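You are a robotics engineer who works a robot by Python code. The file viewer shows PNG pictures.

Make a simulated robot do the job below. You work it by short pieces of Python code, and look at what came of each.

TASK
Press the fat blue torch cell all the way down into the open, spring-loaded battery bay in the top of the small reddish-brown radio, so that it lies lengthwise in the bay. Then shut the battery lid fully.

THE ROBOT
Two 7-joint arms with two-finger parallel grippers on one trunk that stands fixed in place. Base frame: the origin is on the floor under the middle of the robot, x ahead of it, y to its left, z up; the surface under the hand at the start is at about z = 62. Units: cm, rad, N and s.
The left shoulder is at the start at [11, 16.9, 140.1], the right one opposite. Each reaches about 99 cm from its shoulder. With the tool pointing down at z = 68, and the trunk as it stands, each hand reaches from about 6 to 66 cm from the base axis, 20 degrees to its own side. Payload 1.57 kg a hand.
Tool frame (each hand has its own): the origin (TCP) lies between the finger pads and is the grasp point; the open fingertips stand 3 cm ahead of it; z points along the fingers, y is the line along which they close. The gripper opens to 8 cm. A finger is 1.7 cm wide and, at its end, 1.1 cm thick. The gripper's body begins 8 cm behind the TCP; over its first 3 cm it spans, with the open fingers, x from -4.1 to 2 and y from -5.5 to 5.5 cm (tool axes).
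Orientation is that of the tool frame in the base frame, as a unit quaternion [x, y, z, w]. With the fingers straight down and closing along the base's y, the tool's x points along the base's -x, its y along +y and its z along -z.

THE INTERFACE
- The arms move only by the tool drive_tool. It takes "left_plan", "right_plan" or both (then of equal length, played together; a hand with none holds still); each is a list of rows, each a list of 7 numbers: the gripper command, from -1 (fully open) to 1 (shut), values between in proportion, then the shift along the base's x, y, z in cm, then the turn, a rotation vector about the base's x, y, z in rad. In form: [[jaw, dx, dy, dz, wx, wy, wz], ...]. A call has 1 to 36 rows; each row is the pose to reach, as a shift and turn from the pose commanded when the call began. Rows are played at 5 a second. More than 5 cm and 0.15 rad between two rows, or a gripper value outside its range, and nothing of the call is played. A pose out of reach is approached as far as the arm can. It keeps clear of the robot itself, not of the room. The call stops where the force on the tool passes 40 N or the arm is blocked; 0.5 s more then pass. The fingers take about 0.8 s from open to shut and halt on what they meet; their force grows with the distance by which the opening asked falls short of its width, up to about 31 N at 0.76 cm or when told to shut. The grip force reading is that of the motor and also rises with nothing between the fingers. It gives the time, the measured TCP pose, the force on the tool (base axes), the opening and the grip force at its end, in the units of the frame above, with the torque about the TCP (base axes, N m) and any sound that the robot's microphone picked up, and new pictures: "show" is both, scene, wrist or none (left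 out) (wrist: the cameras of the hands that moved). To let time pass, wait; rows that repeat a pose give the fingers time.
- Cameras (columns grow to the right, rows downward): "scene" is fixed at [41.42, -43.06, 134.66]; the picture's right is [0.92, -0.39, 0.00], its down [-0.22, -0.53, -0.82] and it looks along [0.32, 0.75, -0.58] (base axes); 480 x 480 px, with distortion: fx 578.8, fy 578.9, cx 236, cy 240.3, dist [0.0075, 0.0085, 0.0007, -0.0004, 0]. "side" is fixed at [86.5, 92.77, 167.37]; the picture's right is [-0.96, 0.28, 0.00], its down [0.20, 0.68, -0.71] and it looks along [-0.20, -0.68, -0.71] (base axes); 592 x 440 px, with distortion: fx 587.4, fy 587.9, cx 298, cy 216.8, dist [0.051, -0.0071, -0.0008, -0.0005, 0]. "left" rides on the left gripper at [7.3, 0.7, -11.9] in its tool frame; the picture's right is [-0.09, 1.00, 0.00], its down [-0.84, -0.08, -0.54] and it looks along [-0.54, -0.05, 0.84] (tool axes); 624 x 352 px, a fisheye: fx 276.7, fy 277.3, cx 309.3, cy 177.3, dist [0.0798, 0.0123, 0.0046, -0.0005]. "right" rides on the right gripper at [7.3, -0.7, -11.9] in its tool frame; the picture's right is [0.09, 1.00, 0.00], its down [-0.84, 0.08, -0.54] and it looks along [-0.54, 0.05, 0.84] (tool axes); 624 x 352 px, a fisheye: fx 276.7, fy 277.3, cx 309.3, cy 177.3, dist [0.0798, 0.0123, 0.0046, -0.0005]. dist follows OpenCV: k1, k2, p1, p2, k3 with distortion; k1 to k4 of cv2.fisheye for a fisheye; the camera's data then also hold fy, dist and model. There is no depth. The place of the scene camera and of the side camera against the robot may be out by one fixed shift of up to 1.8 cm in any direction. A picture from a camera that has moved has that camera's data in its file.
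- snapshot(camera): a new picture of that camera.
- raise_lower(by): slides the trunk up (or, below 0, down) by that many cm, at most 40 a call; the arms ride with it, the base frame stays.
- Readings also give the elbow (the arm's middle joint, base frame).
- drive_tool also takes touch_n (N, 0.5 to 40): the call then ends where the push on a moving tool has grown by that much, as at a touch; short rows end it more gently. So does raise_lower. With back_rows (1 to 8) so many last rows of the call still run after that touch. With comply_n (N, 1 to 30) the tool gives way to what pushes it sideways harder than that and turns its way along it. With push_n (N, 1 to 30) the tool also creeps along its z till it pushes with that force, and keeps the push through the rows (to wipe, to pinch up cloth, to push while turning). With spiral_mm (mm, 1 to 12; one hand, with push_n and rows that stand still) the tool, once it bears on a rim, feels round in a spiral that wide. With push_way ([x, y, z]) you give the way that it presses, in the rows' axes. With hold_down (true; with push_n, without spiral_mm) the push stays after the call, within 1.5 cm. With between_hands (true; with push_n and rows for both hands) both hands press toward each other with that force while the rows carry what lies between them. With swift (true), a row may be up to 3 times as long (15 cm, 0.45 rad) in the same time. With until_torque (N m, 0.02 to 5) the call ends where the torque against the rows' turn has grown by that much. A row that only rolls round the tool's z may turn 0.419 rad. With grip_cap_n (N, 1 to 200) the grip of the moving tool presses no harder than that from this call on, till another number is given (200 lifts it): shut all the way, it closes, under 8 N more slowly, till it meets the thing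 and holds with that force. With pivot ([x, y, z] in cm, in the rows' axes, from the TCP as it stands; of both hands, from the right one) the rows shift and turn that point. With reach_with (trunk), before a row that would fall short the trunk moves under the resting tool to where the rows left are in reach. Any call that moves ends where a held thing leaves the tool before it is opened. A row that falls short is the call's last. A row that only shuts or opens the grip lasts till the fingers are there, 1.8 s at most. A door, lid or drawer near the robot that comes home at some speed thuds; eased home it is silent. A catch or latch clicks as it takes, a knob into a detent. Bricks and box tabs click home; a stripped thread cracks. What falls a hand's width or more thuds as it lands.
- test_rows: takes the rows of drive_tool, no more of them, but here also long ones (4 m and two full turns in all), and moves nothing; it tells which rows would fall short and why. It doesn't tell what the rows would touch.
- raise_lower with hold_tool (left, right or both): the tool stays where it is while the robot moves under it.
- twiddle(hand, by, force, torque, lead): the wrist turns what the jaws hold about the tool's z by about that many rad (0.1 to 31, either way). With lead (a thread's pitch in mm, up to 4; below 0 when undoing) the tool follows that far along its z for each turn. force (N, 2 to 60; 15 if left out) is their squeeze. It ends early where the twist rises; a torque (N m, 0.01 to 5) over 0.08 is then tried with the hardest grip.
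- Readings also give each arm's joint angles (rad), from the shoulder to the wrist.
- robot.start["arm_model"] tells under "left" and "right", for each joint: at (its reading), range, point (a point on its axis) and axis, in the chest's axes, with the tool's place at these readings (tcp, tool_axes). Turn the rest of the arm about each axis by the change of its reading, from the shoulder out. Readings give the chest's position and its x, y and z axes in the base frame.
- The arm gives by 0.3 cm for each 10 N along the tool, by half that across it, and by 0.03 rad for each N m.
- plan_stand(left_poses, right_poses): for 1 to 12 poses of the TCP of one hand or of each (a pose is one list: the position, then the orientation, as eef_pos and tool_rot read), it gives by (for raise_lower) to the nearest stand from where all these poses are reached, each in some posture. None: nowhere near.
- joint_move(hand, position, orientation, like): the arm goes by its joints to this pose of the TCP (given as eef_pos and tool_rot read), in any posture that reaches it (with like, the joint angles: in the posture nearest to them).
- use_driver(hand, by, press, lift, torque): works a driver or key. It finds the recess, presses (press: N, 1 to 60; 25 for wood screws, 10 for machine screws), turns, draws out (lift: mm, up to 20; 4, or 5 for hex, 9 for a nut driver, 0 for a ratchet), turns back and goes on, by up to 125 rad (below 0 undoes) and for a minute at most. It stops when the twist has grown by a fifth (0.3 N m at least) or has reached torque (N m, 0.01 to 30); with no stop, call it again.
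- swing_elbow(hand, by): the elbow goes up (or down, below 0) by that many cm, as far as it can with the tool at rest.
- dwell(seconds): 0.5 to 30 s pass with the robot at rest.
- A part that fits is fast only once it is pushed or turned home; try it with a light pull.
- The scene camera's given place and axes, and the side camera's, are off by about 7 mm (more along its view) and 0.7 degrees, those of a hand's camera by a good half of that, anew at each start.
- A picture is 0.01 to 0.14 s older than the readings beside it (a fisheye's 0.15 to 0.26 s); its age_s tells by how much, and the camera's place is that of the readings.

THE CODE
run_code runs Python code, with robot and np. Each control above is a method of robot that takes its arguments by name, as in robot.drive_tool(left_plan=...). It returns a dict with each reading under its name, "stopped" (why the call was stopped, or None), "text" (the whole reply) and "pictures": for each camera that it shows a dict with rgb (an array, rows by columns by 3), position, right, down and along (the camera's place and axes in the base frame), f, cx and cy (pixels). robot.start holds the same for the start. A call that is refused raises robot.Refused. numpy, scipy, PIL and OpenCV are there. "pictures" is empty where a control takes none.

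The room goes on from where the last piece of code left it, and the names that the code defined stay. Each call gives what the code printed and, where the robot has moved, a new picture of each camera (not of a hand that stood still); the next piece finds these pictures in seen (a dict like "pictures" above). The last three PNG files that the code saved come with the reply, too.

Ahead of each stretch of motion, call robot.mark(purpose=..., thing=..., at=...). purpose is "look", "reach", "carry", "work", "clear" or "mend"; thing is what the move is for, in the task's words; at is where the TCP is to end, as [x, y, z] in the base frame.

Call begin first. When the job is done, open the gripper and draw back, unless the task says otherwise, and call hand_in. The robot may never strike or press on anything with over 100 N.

Request:
begin()

```text
The code runs in /workdir/runs/start0.
time: 0.0
left_eef_pos: [54.92, 45.41, 94.1]
left_tool_rot: [0.0, 1.0, -0.001, 0.0]
left_contact_force: [0.1, -0.1, 0.0]
left_ft_torque: [0.0, 0.01, 0.02]
left_width: 7.99
left_gripper_force: 0.0
left_joint angles: [-0.19, 0.3, 0.613, 0.222, 0.728, -0.688, -0.552]
left_elbow: [38.49, 35.46, 116.29]
right_eef_pos: [72.7, -12.56, 105.95]
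right_tool_rot: [0.0, 1.0, 0.0, 0.0]
right_contact_force: [-0.8, 0.1, 0.8]
right_ft_torque: [0.02, -0.01, 0.0]
right_width: 7.99
right_gripper_force: 0.0
right_joint angles: [-0.258, 0.578, 0.124, 0.033, -0.044, -0.62, 0.002]
right_elbow: [52.74, -12.51, 130.97]
trunk travel left (down, up): [-71.5, 17.5]
chest position: [0.48, 0.09, 131.54]
chest axes: [[1.0, -0.0002, -0.0033], [0.0002, 1.0, -0.0008], [0.0033, 0.0008, 1.0]]
at 0 s; pictures: scene, right, left, side
```

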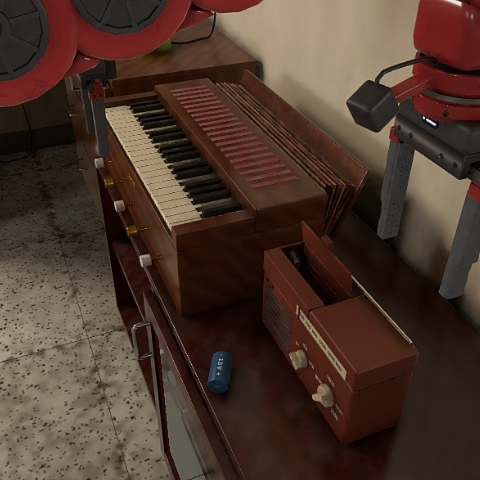

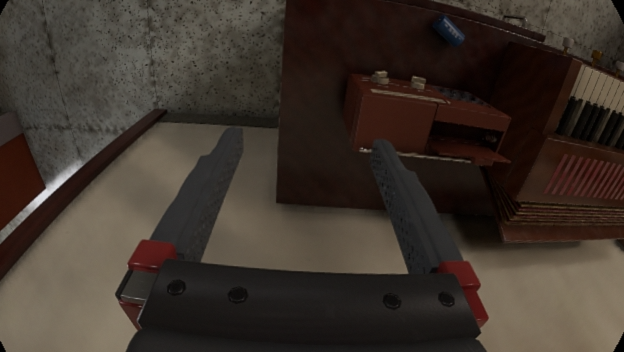

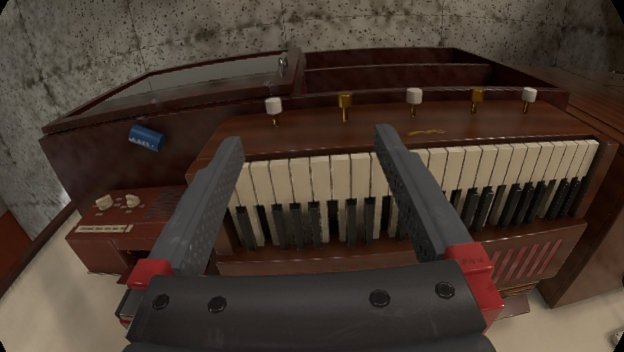

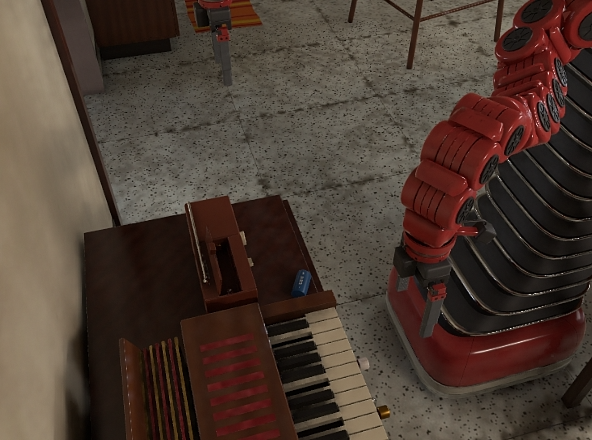

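```python
import numpy as np, cv2
from PIL import Image
print(robot.start.keys())
P=robot.start['pictures']
for k,v in P.items():
    print(k,{a:(b if a!='rgb' else b.shape) for a,b in v.items()})
def crop(p,box,s,name,gamma=1.0):
    im=p['rgb'] if isinstance(p,dict) else p
    x0,y0,x1,y1=box
    c=im[y0:y1,x0:x1].astype(np.float32)/255
    c=(c**gamma*255).clip(0,255).astype(np.uint8)
    c=cv2.resize(c,None,fx=s,fy=s,interpolation=cv2.INTER_CUBIC)
    Image.fromarray(c).save(name)
crop(P['scene'],(190,200,440,460),4,'a.png',0.6)
crop(P['side'],(160,180,340,330),6,'b.png',0.6)
crop(P['right'],(330,0,530,190),5,'c.png',0.6)
print(robot.start['arm_model'])
```

```text
dict_keys(['stopped', 'text', 'time', 'left_eef_pos', 'left_tool_rot', 'left_contact_force', 'left_ft_torque', 'left_width', 'left_gripper_force', 'left_joint angles', 'left_elbow', 'right_eef_pos', 'right_tool_rot', 'right_contact_force', 'right_ft_torque', 'right_width', 'right_gripper_force', 'right_joint angles', 'right_elbow', 'trunk travel left (down, up)', 'chest position', 'chest axes', 'pictures', 'arm_model'])
scene {'position': array([ 41.42, -43.06, 134.66]), 'right': array([ 0.9223, -0.3866,  0.    ]), 'down': array([-0.2237, -0.5338, -0.8155]), 'along': array([ 0.3152,  0.7521, -0.5788]), 'f': 578.8, 'cx': 236.0, 'cy': 240.3, 'fy': 578.9, 'dist': array([ 0.0075,  0.0085,  0.0007, -0.0004,  0.    ]), 'model': 'radial', 'age_s': 0.112, 'rgb': (480, 480, 3)}
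right {'position': array([ 65.3 , -12.97, 117.79]), 'right': array([-0.092 ,  0.9958, -0.001 ]), 'down': array([0.8384, 0.078 , 0.5394]), 'along': array([ 0.5371,  0.0488, -0.8421]), 'f': 276.7, 'cx': 309.3, 'cy': 177.3, 'fy': 277.3, 'dist': array([ 0.0798,  0.0123,  0.0046, -0.0005]), 'model': 'fisheye', 'age_s': 0.191, 'rgb': (352, 624, 3)}
left {'position': array([ 47.54,  46.2 , 105.89]), 'right': array([ 9.310e-02,  9.957e-01, -9.000e-04]), 'down': array([ 0.8373, -0.0778,  0.5413]), 'along': array([ 0.5389, -0.0512, -0.8408]), 'f': 276.7, 'cx': 309.3, 'cy': 177.3, 'fy': 277.3, 'dist': array([ 0.0798,  0.0123,  0.0046, -0.0005]), 'model': 'fisheye', 'age_s': 0.167, 'rgb': (352, 624, 3)}
side {'position': array([ 86.5 ,  92.77, 167.37]), 'right': array([-0.9596,  0.2813,  0.    ]), 'down': array([ 0.199 ,  0.6787, -0.7069]), 'along': array([-0.1989, -0.6784, -0.7073]), 'f': 587.4, 'cx': 298.0, 'cy': 216.8, 'fy': 587.9, 'dist': array([ 0.051 , -0.0071, -0.0008, -0.0005,  0.    ]), 'model': 'radial', 'age_s': 0.117, 'rgb': (440, 592, 3)}
{'left': {'at': [-0.18954, 0.3002, 0.61244, 0.22166, 0.72728, -0.68766, -0.5517], 'range': [[-2.46091, 2.46091], [-0.41888, 0.64577], [-0.62832, 0.62832], [-0.29671, 0.64577], [-2.86234, 2.86234], [-0.68068, 0.68068], [-3.00197, 3.00197]], 'point': [[10.53, 16.83, 8.61], [15.46, 15.91, -10.13], [24.16, 17.62, -16.6], [37.85, 35.21, -15.28], [42.16, 37.87, -12.53], [54.2, 45.26, -15.45], [54.23, 45.27, -21.45]], 'axis': [[-0.0033, -0.0008, 1.0], [-0.5652, -2.9463, -0.0042], [1.2148, -0.2353, 1.5713], [2.6487, -1.8854, -2.3302], [-0.7481, -0.4614, -0.477], [1.5716, -2.5554, 0.0073], [-0.0057, -0.0006, 1.0]], 'slides': [False, False, False, False, False, False, False], 'tcp': [54.32, 45.28, -36.95], 'tool_axes': [[-1.0, 0.0003, -0.0057],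 [0.0003, 1.0, 0.0007], [0.0057, 0.0006, -1.0]]}, 'right': {'at': [-0.25831, 0.5784, 0.12392, 0.03281, -0.04328, -0.61994, 0.00157], 'range': [[-2.46091, 2.46091], [-0.41888, 0.64577], [-0.62832, 0.62832], [-0.29671, 0.64577], [-2.86234, 2.86234], [-0.68068, 0.68068], [-3.00197, 3.00197]], 'point': [[10.53, -17.05, 8.58], [18.72, -14.88, -7.03], [29.84, -12.68, -5.11], [52.34, -12.57, -0.27], [57.85, -12.56, 1.4], [71.9, -12.55, -3.53], [71.93, -12.55, -9.53]], 'axis': [[0.0033, 0.0008, -1.0], [0.7664, -2.9004, 0.0003], [0.3233, 0.0852, -1.9719], [0.0551, -3.9963, -0.1637], [0.9571, 0.0013, 0.2899], [0.0037, -3.0, 0.0016], [0.005, -0.0005, -1.0]], 'slides': [False, False, False, False, False, False, False], 'tcp': [72.01, -12.56, -25.03], 'tool_axes': [[-1.0, 0.0004, -0.005], [0.0004, 1.0, -0.0005], [0.005, -0.0005, -1.0]]}}
at 0 s; pictures: a.png, b.png, c.png
```

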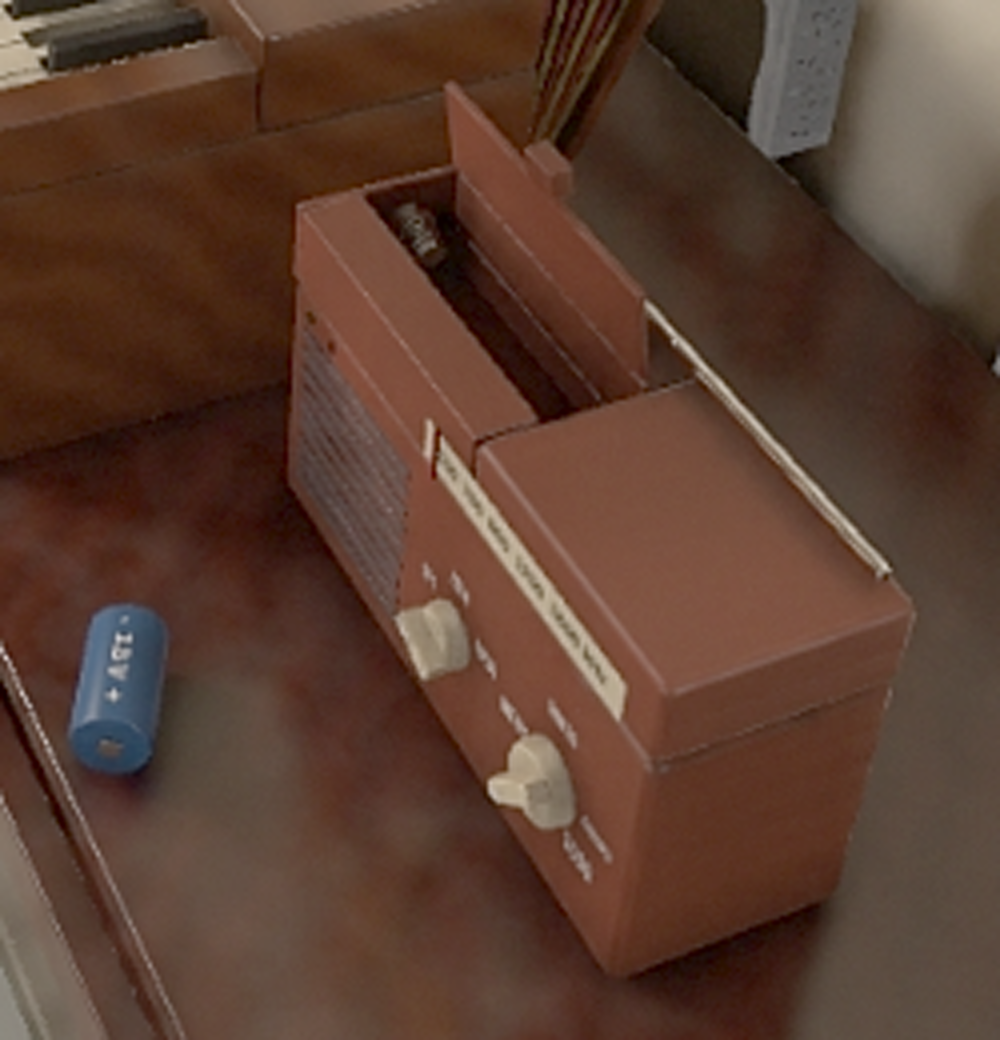

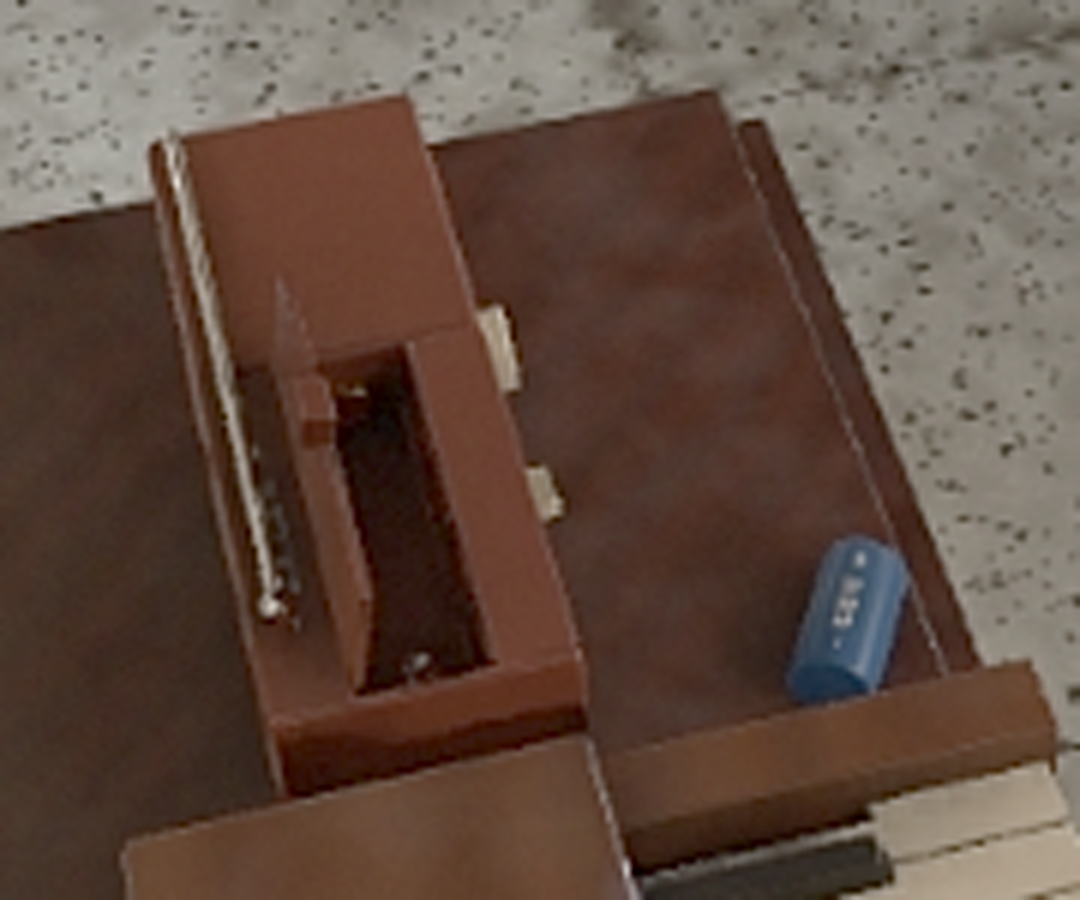

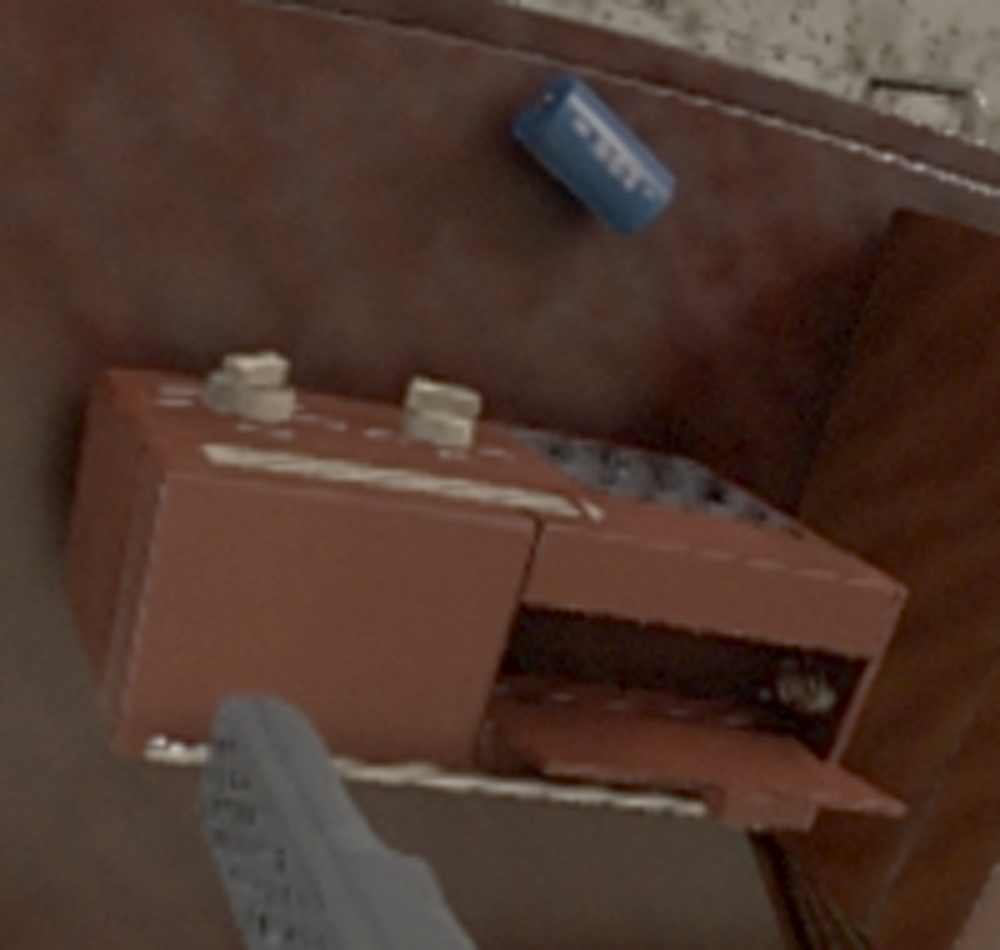

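```python
from scipy.spatial.transform import Rotation as Rot
from scipy.optimize import least_squares
def Kof(p): return np.array([[p['f'],0,p['cx']],[0,p['fy'],p['cy']],[0,0,1.]])
def Rof(p): return np.array([p['right'],p['down'],p['along']]).T
def ray(p,uv):
    pt=np.array([[uv]],float)
    if p['model']=='fisheye': n=cv2.fisheye.undistortPoints(pt,Kof(p),np.array(p['dist']))[0,0]
    else: n=cv2.undistortPoints(pt,Kof(p),np.array(p['dist']))[0,0]
    d=Rof(p)@np.array([n[0],n[1],1]); return np.array(p['position']),d/np.linalg.norm(d)
def proj(p,X):
    X=np.atleast_2d(np.array(X,float)); c=(X-p['position'])@np.linalg.inv(Rof(p)).T
    if p['model']=='fisheye': u,_=cv2.fisheye.projectPoints(c.reshape(-1,1,3),np.zeros(3),np.zeros(3),Kof(p),np.array(p['dist']))
    else: u,_=cv2.projectPoints(c.reshape(-1,1,3),np.zeros(3),np.zeros(3),Kof(p),np.array(p['dist']))
    return u.reshape(-1,2)
def tri(obs):
    A=np.zeros((3,3));b=np.zeros(3)
    for p,uv in obs:
        o,d=ray(p,uv);M=np.eye(3)-np.outer(d,d);A+=M;b+=M@o
    X=np.linalg.solve(A,b)
    return X.round(2),[ (proj(p,X)[0]-uv).round(1).tolist() for p,uv in obs]
def atz(p,uv,z):
    o,d=ray(p,uv);return (o+d*(z-o[2])/d[2]).round(2)
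S=lambda x,y:(190+(x+.5)/4-.5,200+(y+.5)/4-.5)
D=lambda x,y:(160+(x+.5)/6-.5,180+(y+.5)/6-.5)
Rr=lambda x,y:(330+(x+.5)/5-.5,(y+.5)/5-.5)
pts={
'top front +y':(S(299,206),D(578,652),Rr(905,590)),
'top front -y':(S(668,697),D(408,95),Rr(165,478)),
'top back -y':(S(914,607),D(150,143),Rr(115,752)),
'bay front +y':(S(362,191),D(494,662),Rr(868,658)),
'bay front -y':(S(540,421),D(408,345),Rr(522,603)),
'lid top +y':(S(447,86),D(370,592),Rr(905,810)),
'lid top -y':(S(645,298),D(280,275),Rr(545,770)),
'cell mid':(S(118,688),D(848,622),Rr(595,155)),
}
for k,(a,b,c) in pts.items():
    print(k,tri([(P['scene'],a),(P['side'],b),(P['right'],c)]), tri([(P['scene'],a),(P['right'],c)])[0],tri([(P['scene'],a),(P['side'],b)])[0])
print('bot front -y',tri([(P['scene'],S(620,977)),(P['right'],Rr(108,370))]))
print('plus',tri([(P['scene'],S(110,745)),(P['right'],Rr(545,98))]))
crop(P['left'],(50,100,230,290),5,'a.png',0.6)
```

```text
top front +y (array([74.88, 23.59, 78.58]), [[3.3, 5.8], [-1.5, -0.5], [7.1, -0.6]]) [74.15 21.34 80.71] [74.68 24.36 79.27]
top front -y (array([74.91, -3.58, 78.6 ]), [[3.9, 3.2], [-1.7, -1.0], [5.4, -3.4]]) [74.59 -4.2  79.87] [74.65 -3.04 78.73]
top back -y (array([84.2 , -3.58, 78.73]), [[3.4, 3.8], [-0.7, -1.3], [4.9, -1.0]]) [82.85 -4.68 81.12] [84.11 -2.97 78.88]
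bay front +y (array([77.53, 23.23, 78.66]), [[3.4, 6.5], [-1.6, -0.8], [7.6, -0.2]]) [76.16 19.8  81.96] [77.34 24.11 79.43]
bay front -y (array([77.44,  8.85, 78.62]), [[3.4, 4.9], [-1.8, -1.0], [6.5, -1.8]]) [76.46  6.98 81.18] [77.23  9.58 79.01]
lid top +y (array([81.01, 23.11, 83.17]), [[3.4, 5.4], [-1.4, -0.6], [6.8, -0.5]]) [79.5  19.96 85.92] [80.8  23.87 83.8 ]
lid top -y (array([81.21,  8.82, 83.13]), [[3.5, 4.8], [-1.0, -1.0], [6.2, -0.8]]) [79.44  6.32 86.29] [81.07  9.55 83.51]
cell mid (array([63.29, 14.4 , 64.9 ]), [[3.8, 5.2], [-1.9, -0.4], [6.4, -2.4]]) [63.31 13.39 66.34] [63.  15.1 65.5]
bot front -y (array([74.61, -3.95, 65.45]), [[3.7, 0.6], [1.8, -2.0]])
plus (array([61.81, 10.61, 66.84]), [[5.8, 3.3], [4.7, -2.8]])
at 0 s; pictures: a.png
```

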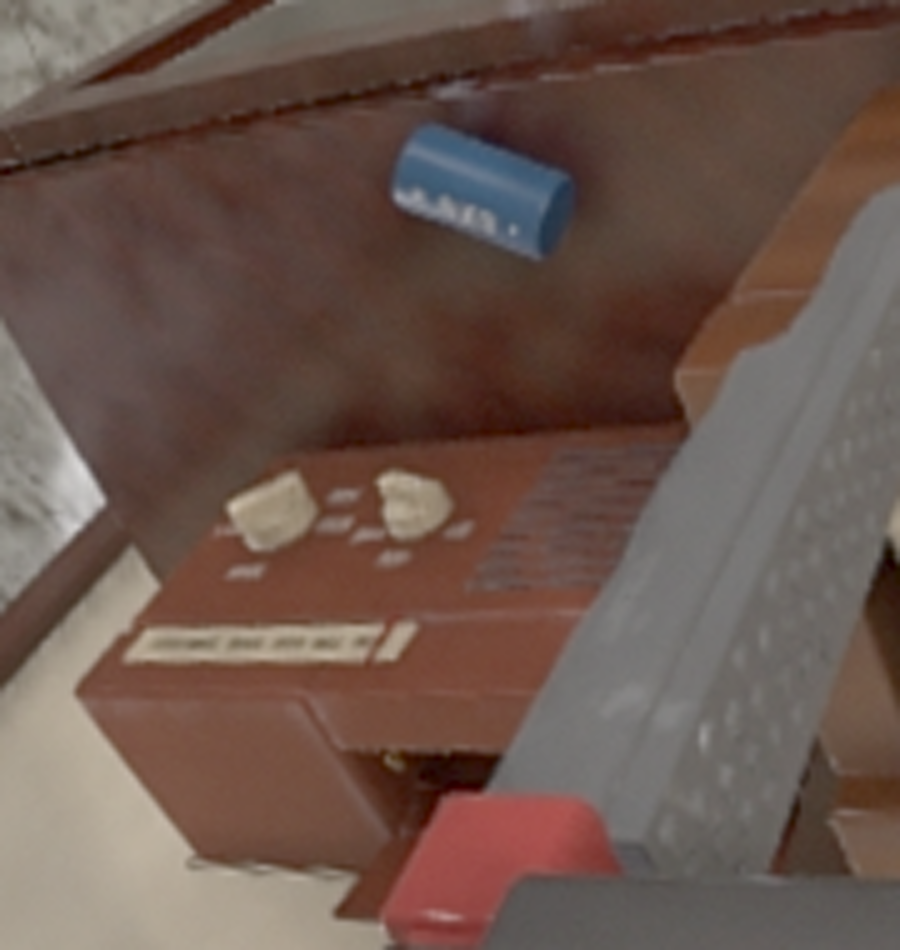

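```python
def avg(cam,n=8):
    ims=[]
    for i in range(n):
        r=robot.snapshot(camera=cam); p=r['pictures'][cam]; ims.append(p['rgb'].astype(np.float32))
    q=dict(p); q['rgb']=np.mean(ims,0); return q
A={c:avg(c,10) for c in ['scene','side','right','left']}
crop(A['scene'],(260,210,370,320),9,'a.png',0.45)
crop(A['side'],(190,215,270,315),10,'b.png',0.45)
crop(A['right'],(410,95,520,175),10,'c.png',0.45)
```

```text
at 0 s; pictures: a.png, b.png, c.png
```

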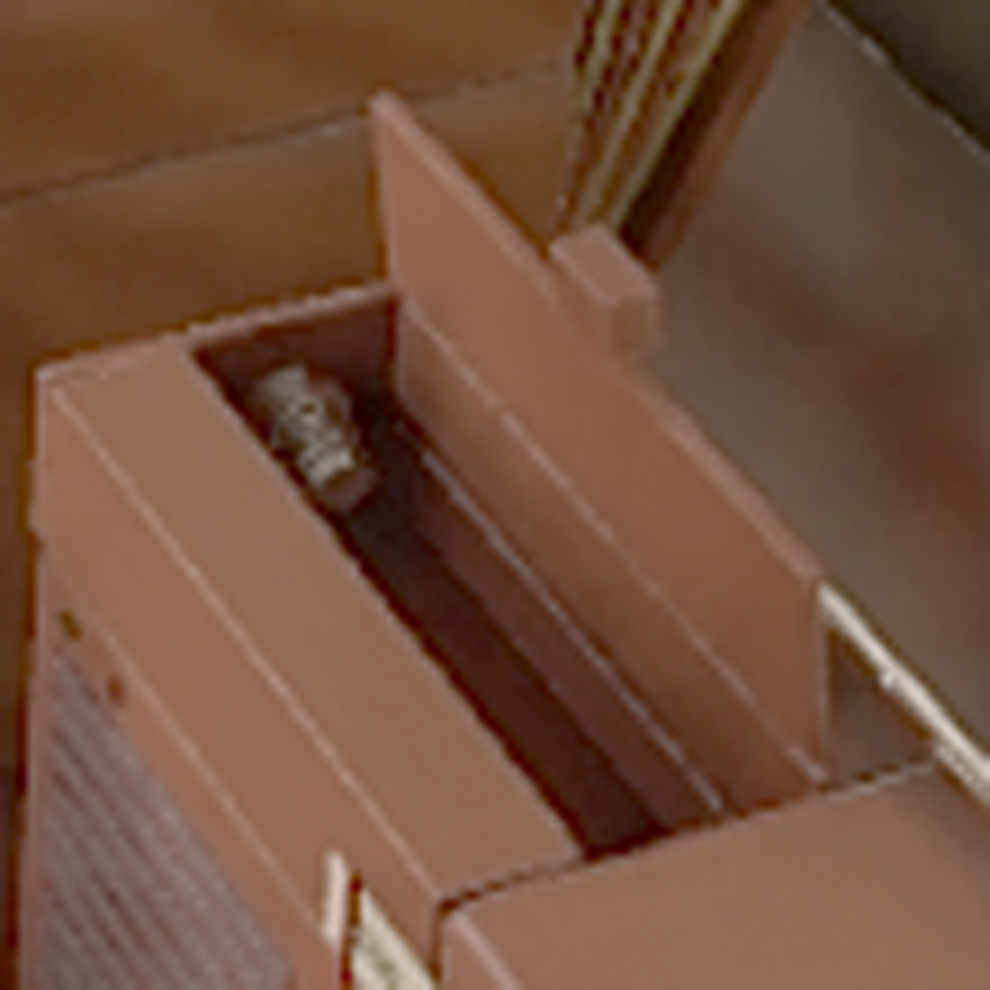

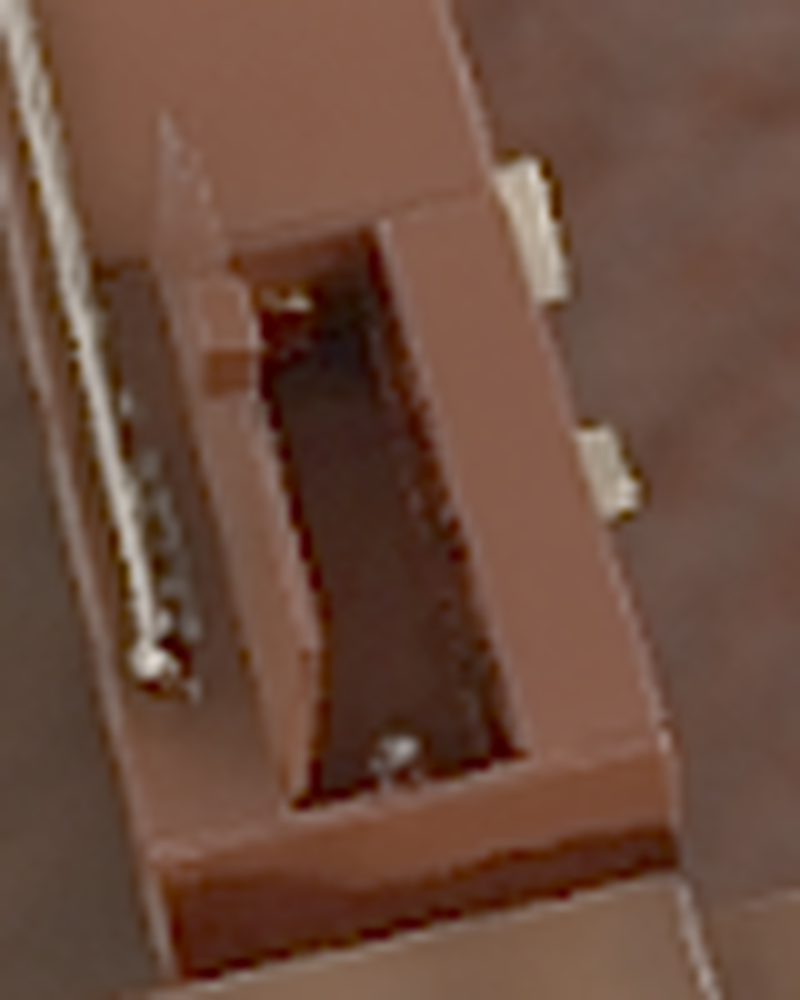

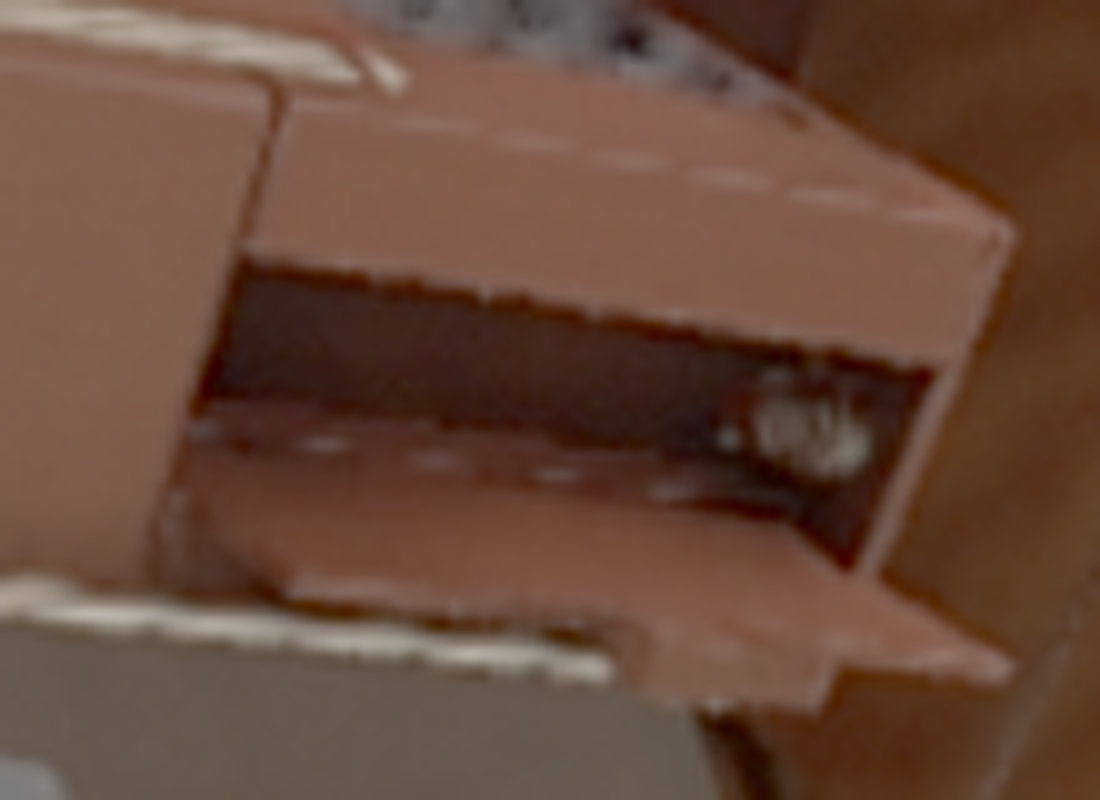

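```python
st=robot.start
def toolpts(pos,q,L):
    return np.array(pos)+Rot.from_quat(q).apply(np.array(L,float))
def overlay(p,box,s,name,X=None,lines=None,gamma=0.6):
    im=p['rgb'];x0,y0,x1,y1=box
    c=((im[y0:y1,x0:x1].astype(np.float32)/255)**gamma*255).clip(0,255).astype(np.uint8)
    c=cv2.resize(c,None,fx=s,fy=s,interpolation=cv2.INTER_CUBIC)
    f=lambda u:(int(round((u[0]-x0+.5)*s-.5)),int(round((u[1]-y0+.5)*s-.5)))
    if X is not None:
        for u in proj(p,X): cv2.circle(c,f(u),3,(0,255,0),-1)
    if lines is not None:
        for a,b in lines:
            us=proj(p,np.linspace(a,b,12))
            for i in range(11): cv2.line(c,f(us[i]),f(us[i+1]),(0,255,255),1)
    if name: Image.fromarray(c).save(name)
    return c
tips=[[sx*.85,sy*y,3] for sx in(-1,1) for sy in(-1,1) for y in (4,5.1)]
TR=toolpts(st['right_eef_pos'],st['right_tool_rot'],tips);TL=toolpts(st['left_eef_pos'],st['left_tool_rot'],tips)
overlay(A['scene'],(360,180,480,310),8,'a.png',TR)
c1=overlay(A['scene'],(70,100,130,180),10,None,TL)
c2=overlay(A['side'],(195,20,255,100),10,None,TR)
c3=overlay(A['side'],(395,270,455,350),10,None,TL)
Image.fromarray(np.hstack([c1,c2,c3])).save('b.png')
c1=overlay(A['right'],(190,110,440,200),5,None,TR)
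c2=overlay(A['left'],(190,110,440,200),5,None,TL)
Image.fromarray(np.vstack([c1,c2])).save('c.png')
```

```text
at 0 s; pictures: a.png, b.png, c.png
```

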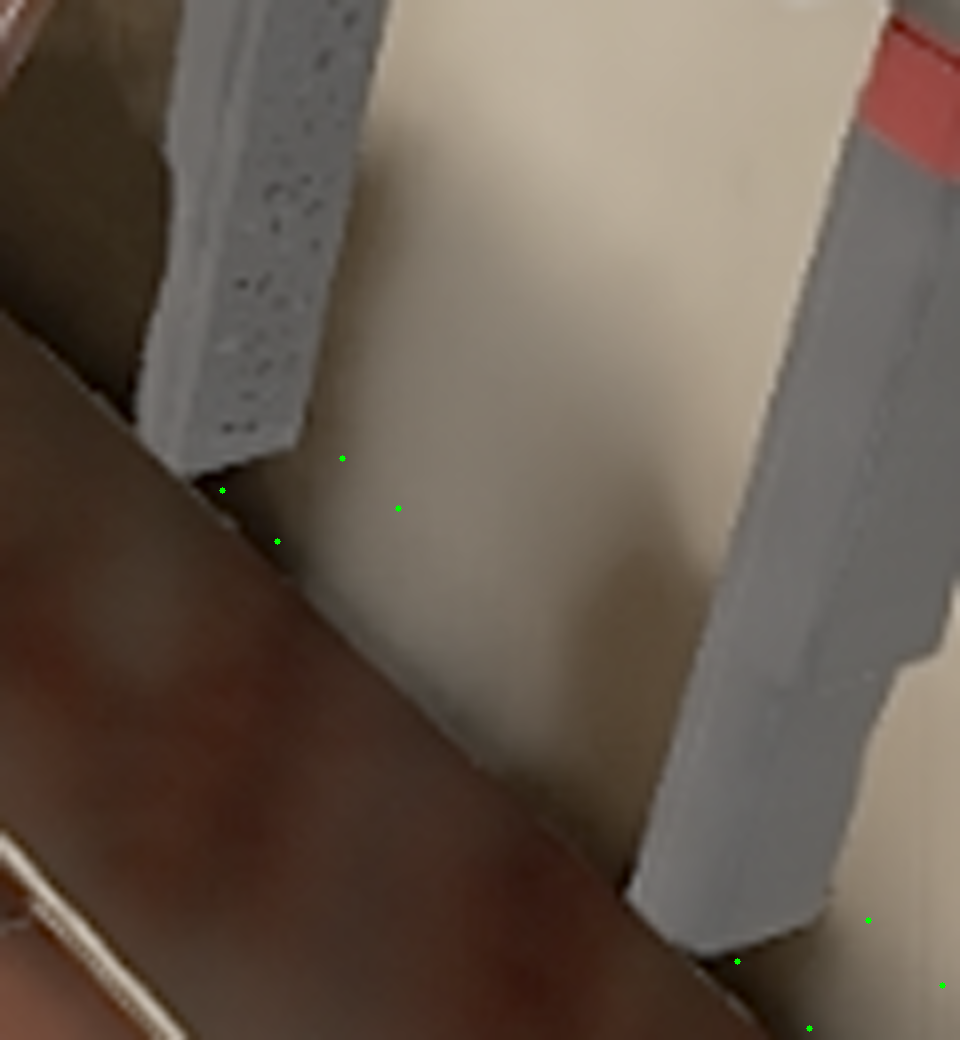

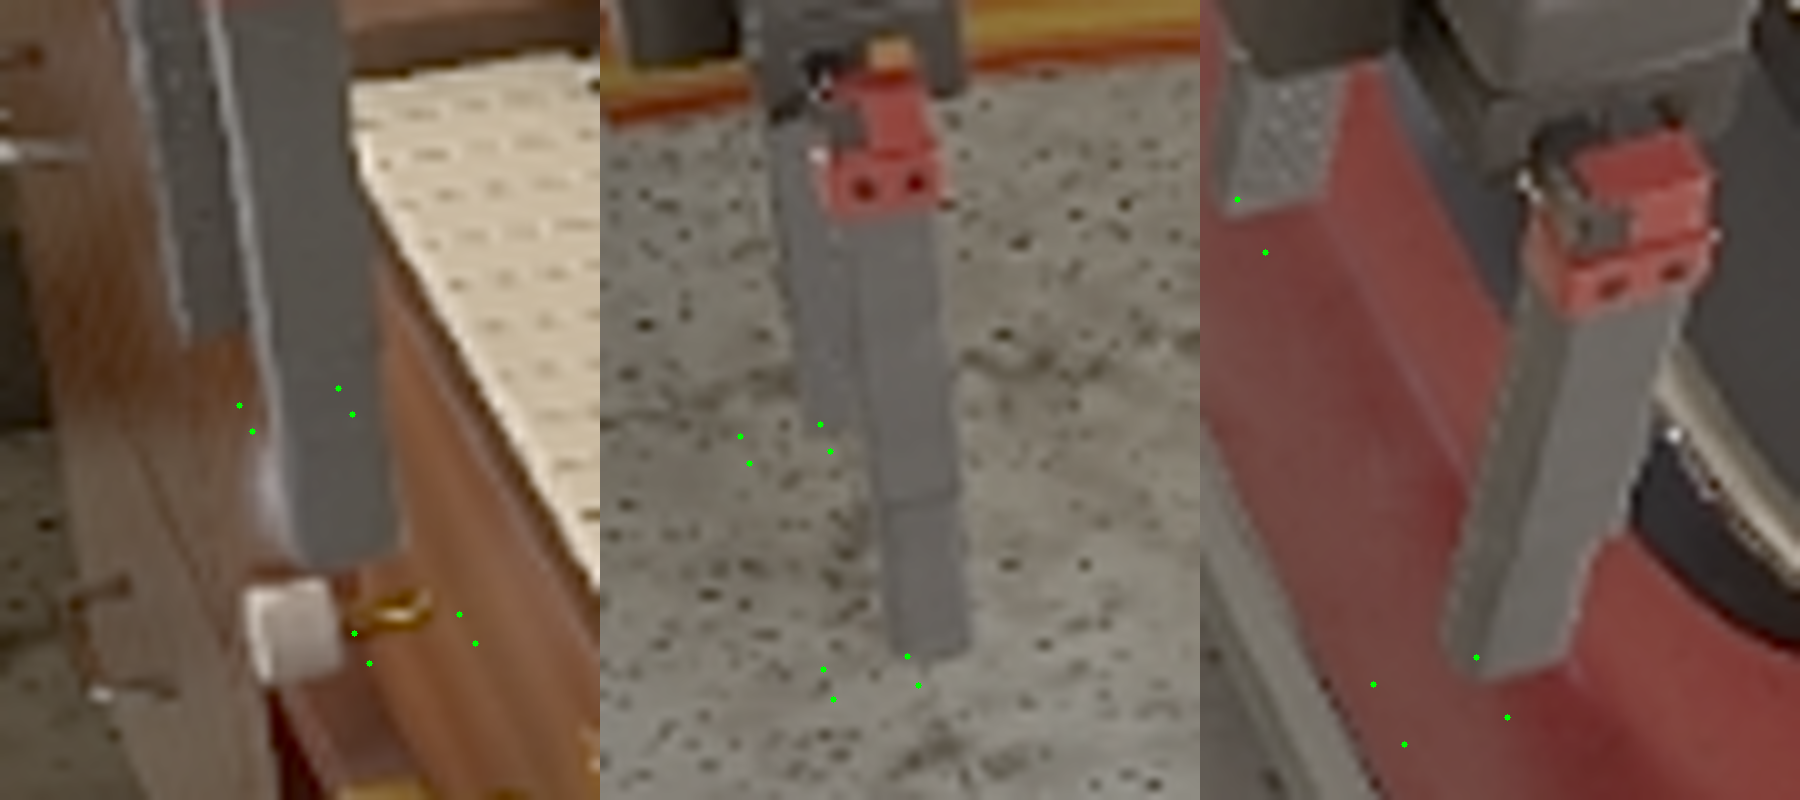

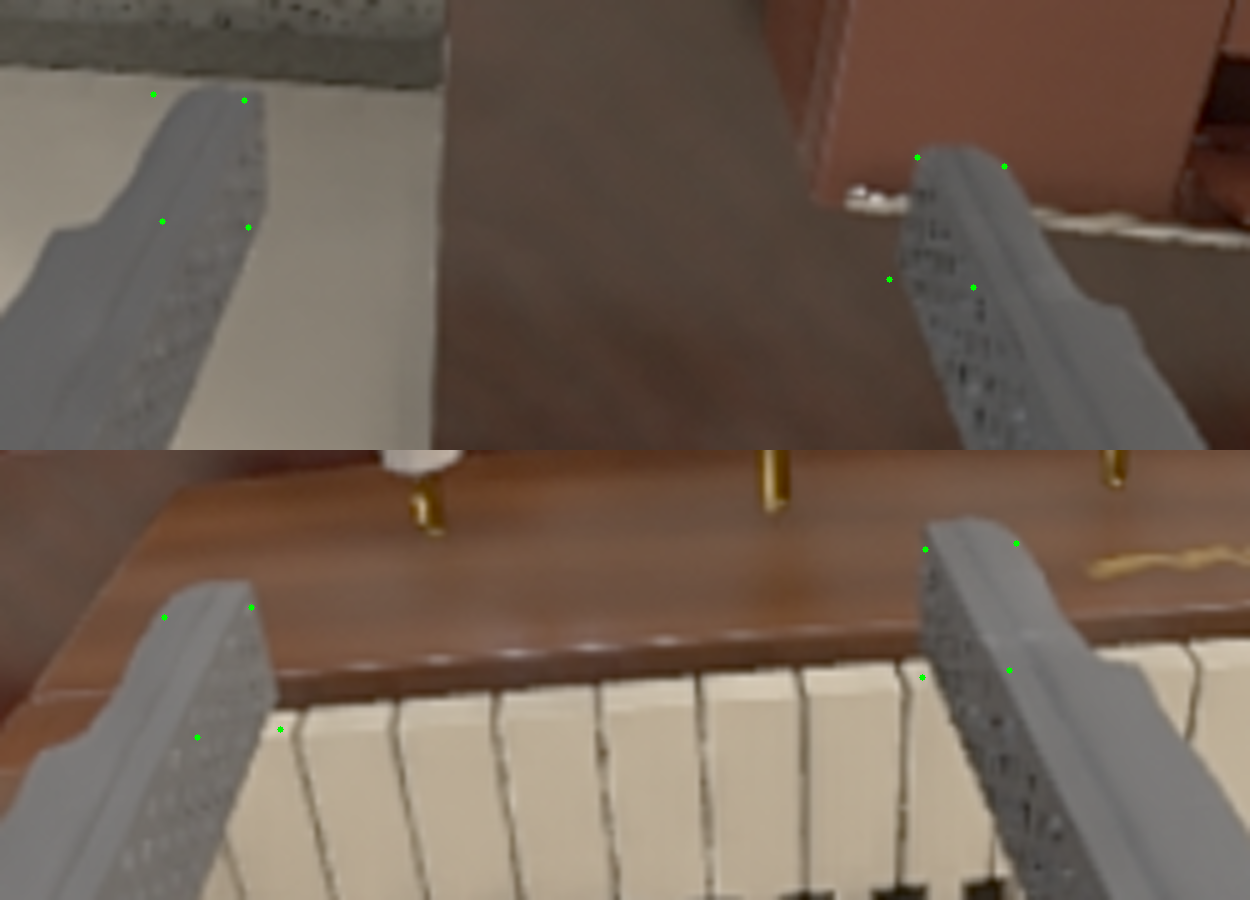

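```python
def C(x0,y0,s): return lambda x,y:(x0+(x+.5)/s-.5,y0+(y+.5)/s-.5)
views={'scene':('scene',A['scene']),'side':('side',A['side']),'r0':('right',A['right']),'l0':('left',A['left'])}
known=[]
tr=lambda L:toolpts(st['right_eef_pos'],st['right_tool_rot'],L); tl=lambda L:toolpts(st['left_eef_pos'],st['left_tool_rot'],L)
w=.78
c=C(360,180,8); known+=[('scene',tr([w,4,3]),c(190,480),1),('scene',tr([-w,4,3]),c(297,443),1),('scene',tr([w,-4,3]),c(627,898),1),('scene',tr([0,-5.0,3]),c(762,937),1.5)]
c=C(70,100,10); known+=[('scene',tl([0,-5,3]),c(352,562),1),('scene',tl([w,4,3]),c(188,345),1)]
c=C(195,20,10); known+=[('side',tr([0,5,3]),c(335,659),1),('side',tr([-w,-4,3]),c(208,435),1.5)]
c=C(395,270,10); known+=[('side',tl([0,5,3]),c(322,673),1),('side',tl([0,-4,3]),c(73,209),1)]
c=C(190,110,5); known+=[('r0',tr([w,-4,3]),c(262,95),1),('r0',tr([-w,-4,3]),c(266,215),1),('r0',tr([w,4,3]),c(920,148),1),('r0',tr([-w,4,3]),c(900,265),1)]
known+=[('l0',tl([w,-4,3]),c(250,133),1),('l0',tl([-w,-4,3]),c(277,252),1),('l0',tl([w,4,3]),c(926,73),1),('l0',tl([-w,4,3]),c(921,195),1)]
s9=C(260,210,9);d10=C(190,215,10);r10=C(410,95,10);L5=C(50,100,5)
obs={
'tf+':[('scene',s9(42,375)),('side',d10(668,737)),('r0',r10(1012,230))],
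'tf-':[('scene',S(668,697)),('side',D(408,95)),('r0',Rr(165,478)),('l0',L5(78,692))],
'tb-':[('scene',S(914,607)),('side',D(150,143)),('r0',Rr(115,752))],
'bf+':[('scene',s9(190,348)),('side',d10(528,754)),('r0',r10(940,370))],
'bf-':[('scene',s9(585,860)),('side',d10(378,228)),('r0',r10(243,257)),('l0',L5(340,750))],
'seam':[('scene',s9(442,908)),('side',d10(492,190)),('r0',r10(278,95)),('l0',L5(303,700))],
'lt+':[('scene',s9(378,97)),('r0',r10(1012,665))],
'lt-':[('scene',s9(818,578)),('side',d10(166,112)),('r0',r10(287,590)),('l0',L5(335,912))],
'bot f-':[('scene',S(620,977)),('r0',Rr(108,370))],
'cell':[('scene',S(118,688)),('side',D(848,622)),('r0',Rr(595,155)),('l0',L5(484,192))],
'ant tip':[('side',d10(152,662)),('r0',r10(605,668))],
'ant base':[('scene',S(884,570)),('side',D(170,138)),('r0',Rr(150,748))],
}
cams=['scene','side','right','left']
def corr(p,cam,x):
    i=cams.index(cam);d=x[6*i:6*i+6];R=Rof(p)
    q=dict(p);R2=R@Rot.from_rotvec(d[3:]).as_matrix()
    q['position']=np.array(p['position'])+R@d[:3]+(x[24:27] if i<2 else 0)
    q['right'],q['down'],q['along']=R2.T;return q
def BA(verbose=True):
    global XC,PT
    names=list(obs)
    x0=np.concatenate([np.zeros(27)]+[tri([(views[v][1],uv) for v,uv in obs[n]])[0] for n in names])
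    def res(x):
        V={k:corr(p,c,x) for k,(c,p) in views.items()};r=[]
        for i in range(4):
            sp,sr=(0.5,0.009) if i<2 else (0.28,0.005)
            r+=list(x[6*i:6*i+3]/np.array([sp,sp,sp*1.5]))+list(x[6*i+3:6*i+6]/sr)
        r+=list(x[24:27]/0.9)
        for v,X,uv,sg in known: r+=list((proj(V[v],X)[0]-uv)/sg)
        for j,n in enumerate(names):
            for v,uv in obs[n]: r+=list((proj(V[v],x[27+3*j:30+3*j])[0]-uv)/0.6)
        return np.array(r)
    o=least_squares(res,x0,loss='soft_l1',f_scale=2);XC=o.x[:27]
    cov=np.linalg.inv(o.jac.T@o.jac);sd=np.sqrt(np.diag(cov))
    PT={n:o.x[27+3*j:30+3*j] for j,n in enumerate(names)}
    V={k:corr(p,c,XC) for k,(c,p) in views.items()}
    if verbose:
        print(o.cost,XC[:24].reshape(4,6).round(3),XC[24:].round(2))
        for j,n in enumerate(names): print(n,PT[n].round(2),sd[27+3*j:30+3*j].round(2),[(v,(proj(V[v],PT[n])[0]-uv).round(1).tolist()) for v,uv in obs[n]])
        print([(v,(proj(V[v],X)[0]-uv).round(1).tolist()) for v,X,uv,sg in known])
    return V
V=BA()
c1=overlay(V['scene'],(195,342,245,402),12,None,PT['cell'])
c2=overlay(V['side'],(277,253,327,313),12,None,PT['cell'])
c3=overlay(V['r0'],(424,2,474,62),12,None,PT['cell'])
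c4=overlay(V['l0'],(122,108,172,168),12,None,PT['cell'])
Image.fromarray(np.vstack([np.hstack([c1,c2]),np.hstack([c3,c4])])).save('a.png')
```

```text
24.35618066250678 [[ 0.048 -0.003 -0.465 -0.019  0.003  0.002]
 [-0.203  0.204 -0.266 -0.005 -0.     0.002]
 [-0.27   0.122 -0.324 -0.002  0.007  0.002]
 [ 0.1    0.273  0.02  -0.003 -0.005 -0.   ]] [ 0.85 -0.02  0.19]
tf+ [75.66 23.71 77.53] [0.11 0.13 0.15] [('scene', [-0.0, 0.0]), ('side', [0.4, -0.0]), ('r0', [-0.1, 0.3])]
tf- [75.88 -3.81 77.15] [0.12 0.11 0.18] [('scene', [0.4, -0.2]), ('side', [-0.6, 0.4]), ('r0', [0.2, -0.8]), ('l0', [-0.3, -0.1])]
tb- [85.35 -3.85 77.34] [0.14 0.12 0.19] [('scene', [0.0, -0.0]), ('side', [0.0, 0.0]), ('r0', [-0.0, -0.0])]
bf+ [78.42 23.33 77.57] [0.12 0.14 0.16] [('scene', [-0.3, 0.1]), ('side', [-0.1, -0.1]), ('r0', [0.0, 0.2])]
bf- [78.39  8.79 77.4 ] [0.11 0.11 0.15] [('scene', [0.2, -0.1]), ('side', [-0.1, -0.3]), ('r0', [0.1, -0.3]), ('l0', [0.3, -0.1])]
seam [75.73  8.63 77.44] [0.11 0.11 0.15] [('scene', [0.6, 0.0]), ('side', [0.8, 0.1]), ('r0', [0.3, 0.6]), ('l0', [-0.3, -0.6])]
lt+ [81.69 22.91 82.57] [0.38 0.71 0.62] [('scene', [-0.2, -0.1]), ('r0', [-0.3, 0.1])]
lt- [82.2   8.86 81.94] [0.11 0.11 0.14] [('scene', [0.2, 0.5]), ('side', [0.6, 0.2]), ('r0', [0.1, -0.2]), ('l0', [0.2, 1.1])]
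bot f- [76.1  -3.49 61.5 ] [0.26 0.26 0.56] [('scene', [-1.0, -0.1]), ('r0', [-0.9, 1.0])]
cell [63.9  14.38 63.48] [0.13 0.12 0.19] [('scene', [0.6, 0.1]), ('side', [0.3, 0.1]), ('r0', [0.4, -0.2]), ('l0', [-0.0, -0.0])]
ant tip [85.06 18.82 77.34] [0.15 0.15 0.19] [('side', [-0.9, -0.1]), ('r0', [0.3, -0.7])]
ant base [84.64 -2.88 78.37] [0.14 0.12 0.19] [('scene', [-0.0, 0.4]), ('side', [0.0, -0.2]), ('r0', [0.4, 0.3])]
[('scene', [-0.5, -0.5]), ('scene', [-0.0, 0.3]), ('scene', [0.3, -0.4]), ('scene', [-1.1, -0.3]), ('scene', [-0.5, -0.1]), ('scene', [-0.4, -0.6]), ('side', [-0.6, -0.3]), ('side', [-0.4, -0.4]), ('side', [-0.7, -0.1]), ('side', [0.3, 0.6]), ('r0', [-0.0, 0.4]), ('r0', [-0.2, -0.6]), ('r0', [0.1, 0.8]), ('r0', [-0.9, -0.6]), ('l0', [0.2, 0.4]), ('l0', [0.2, -0.8]), ('l0', [-0.4, 0.6]), ('l0', [0.1, -0.1])]
at 0 s; pictures: a.png
```

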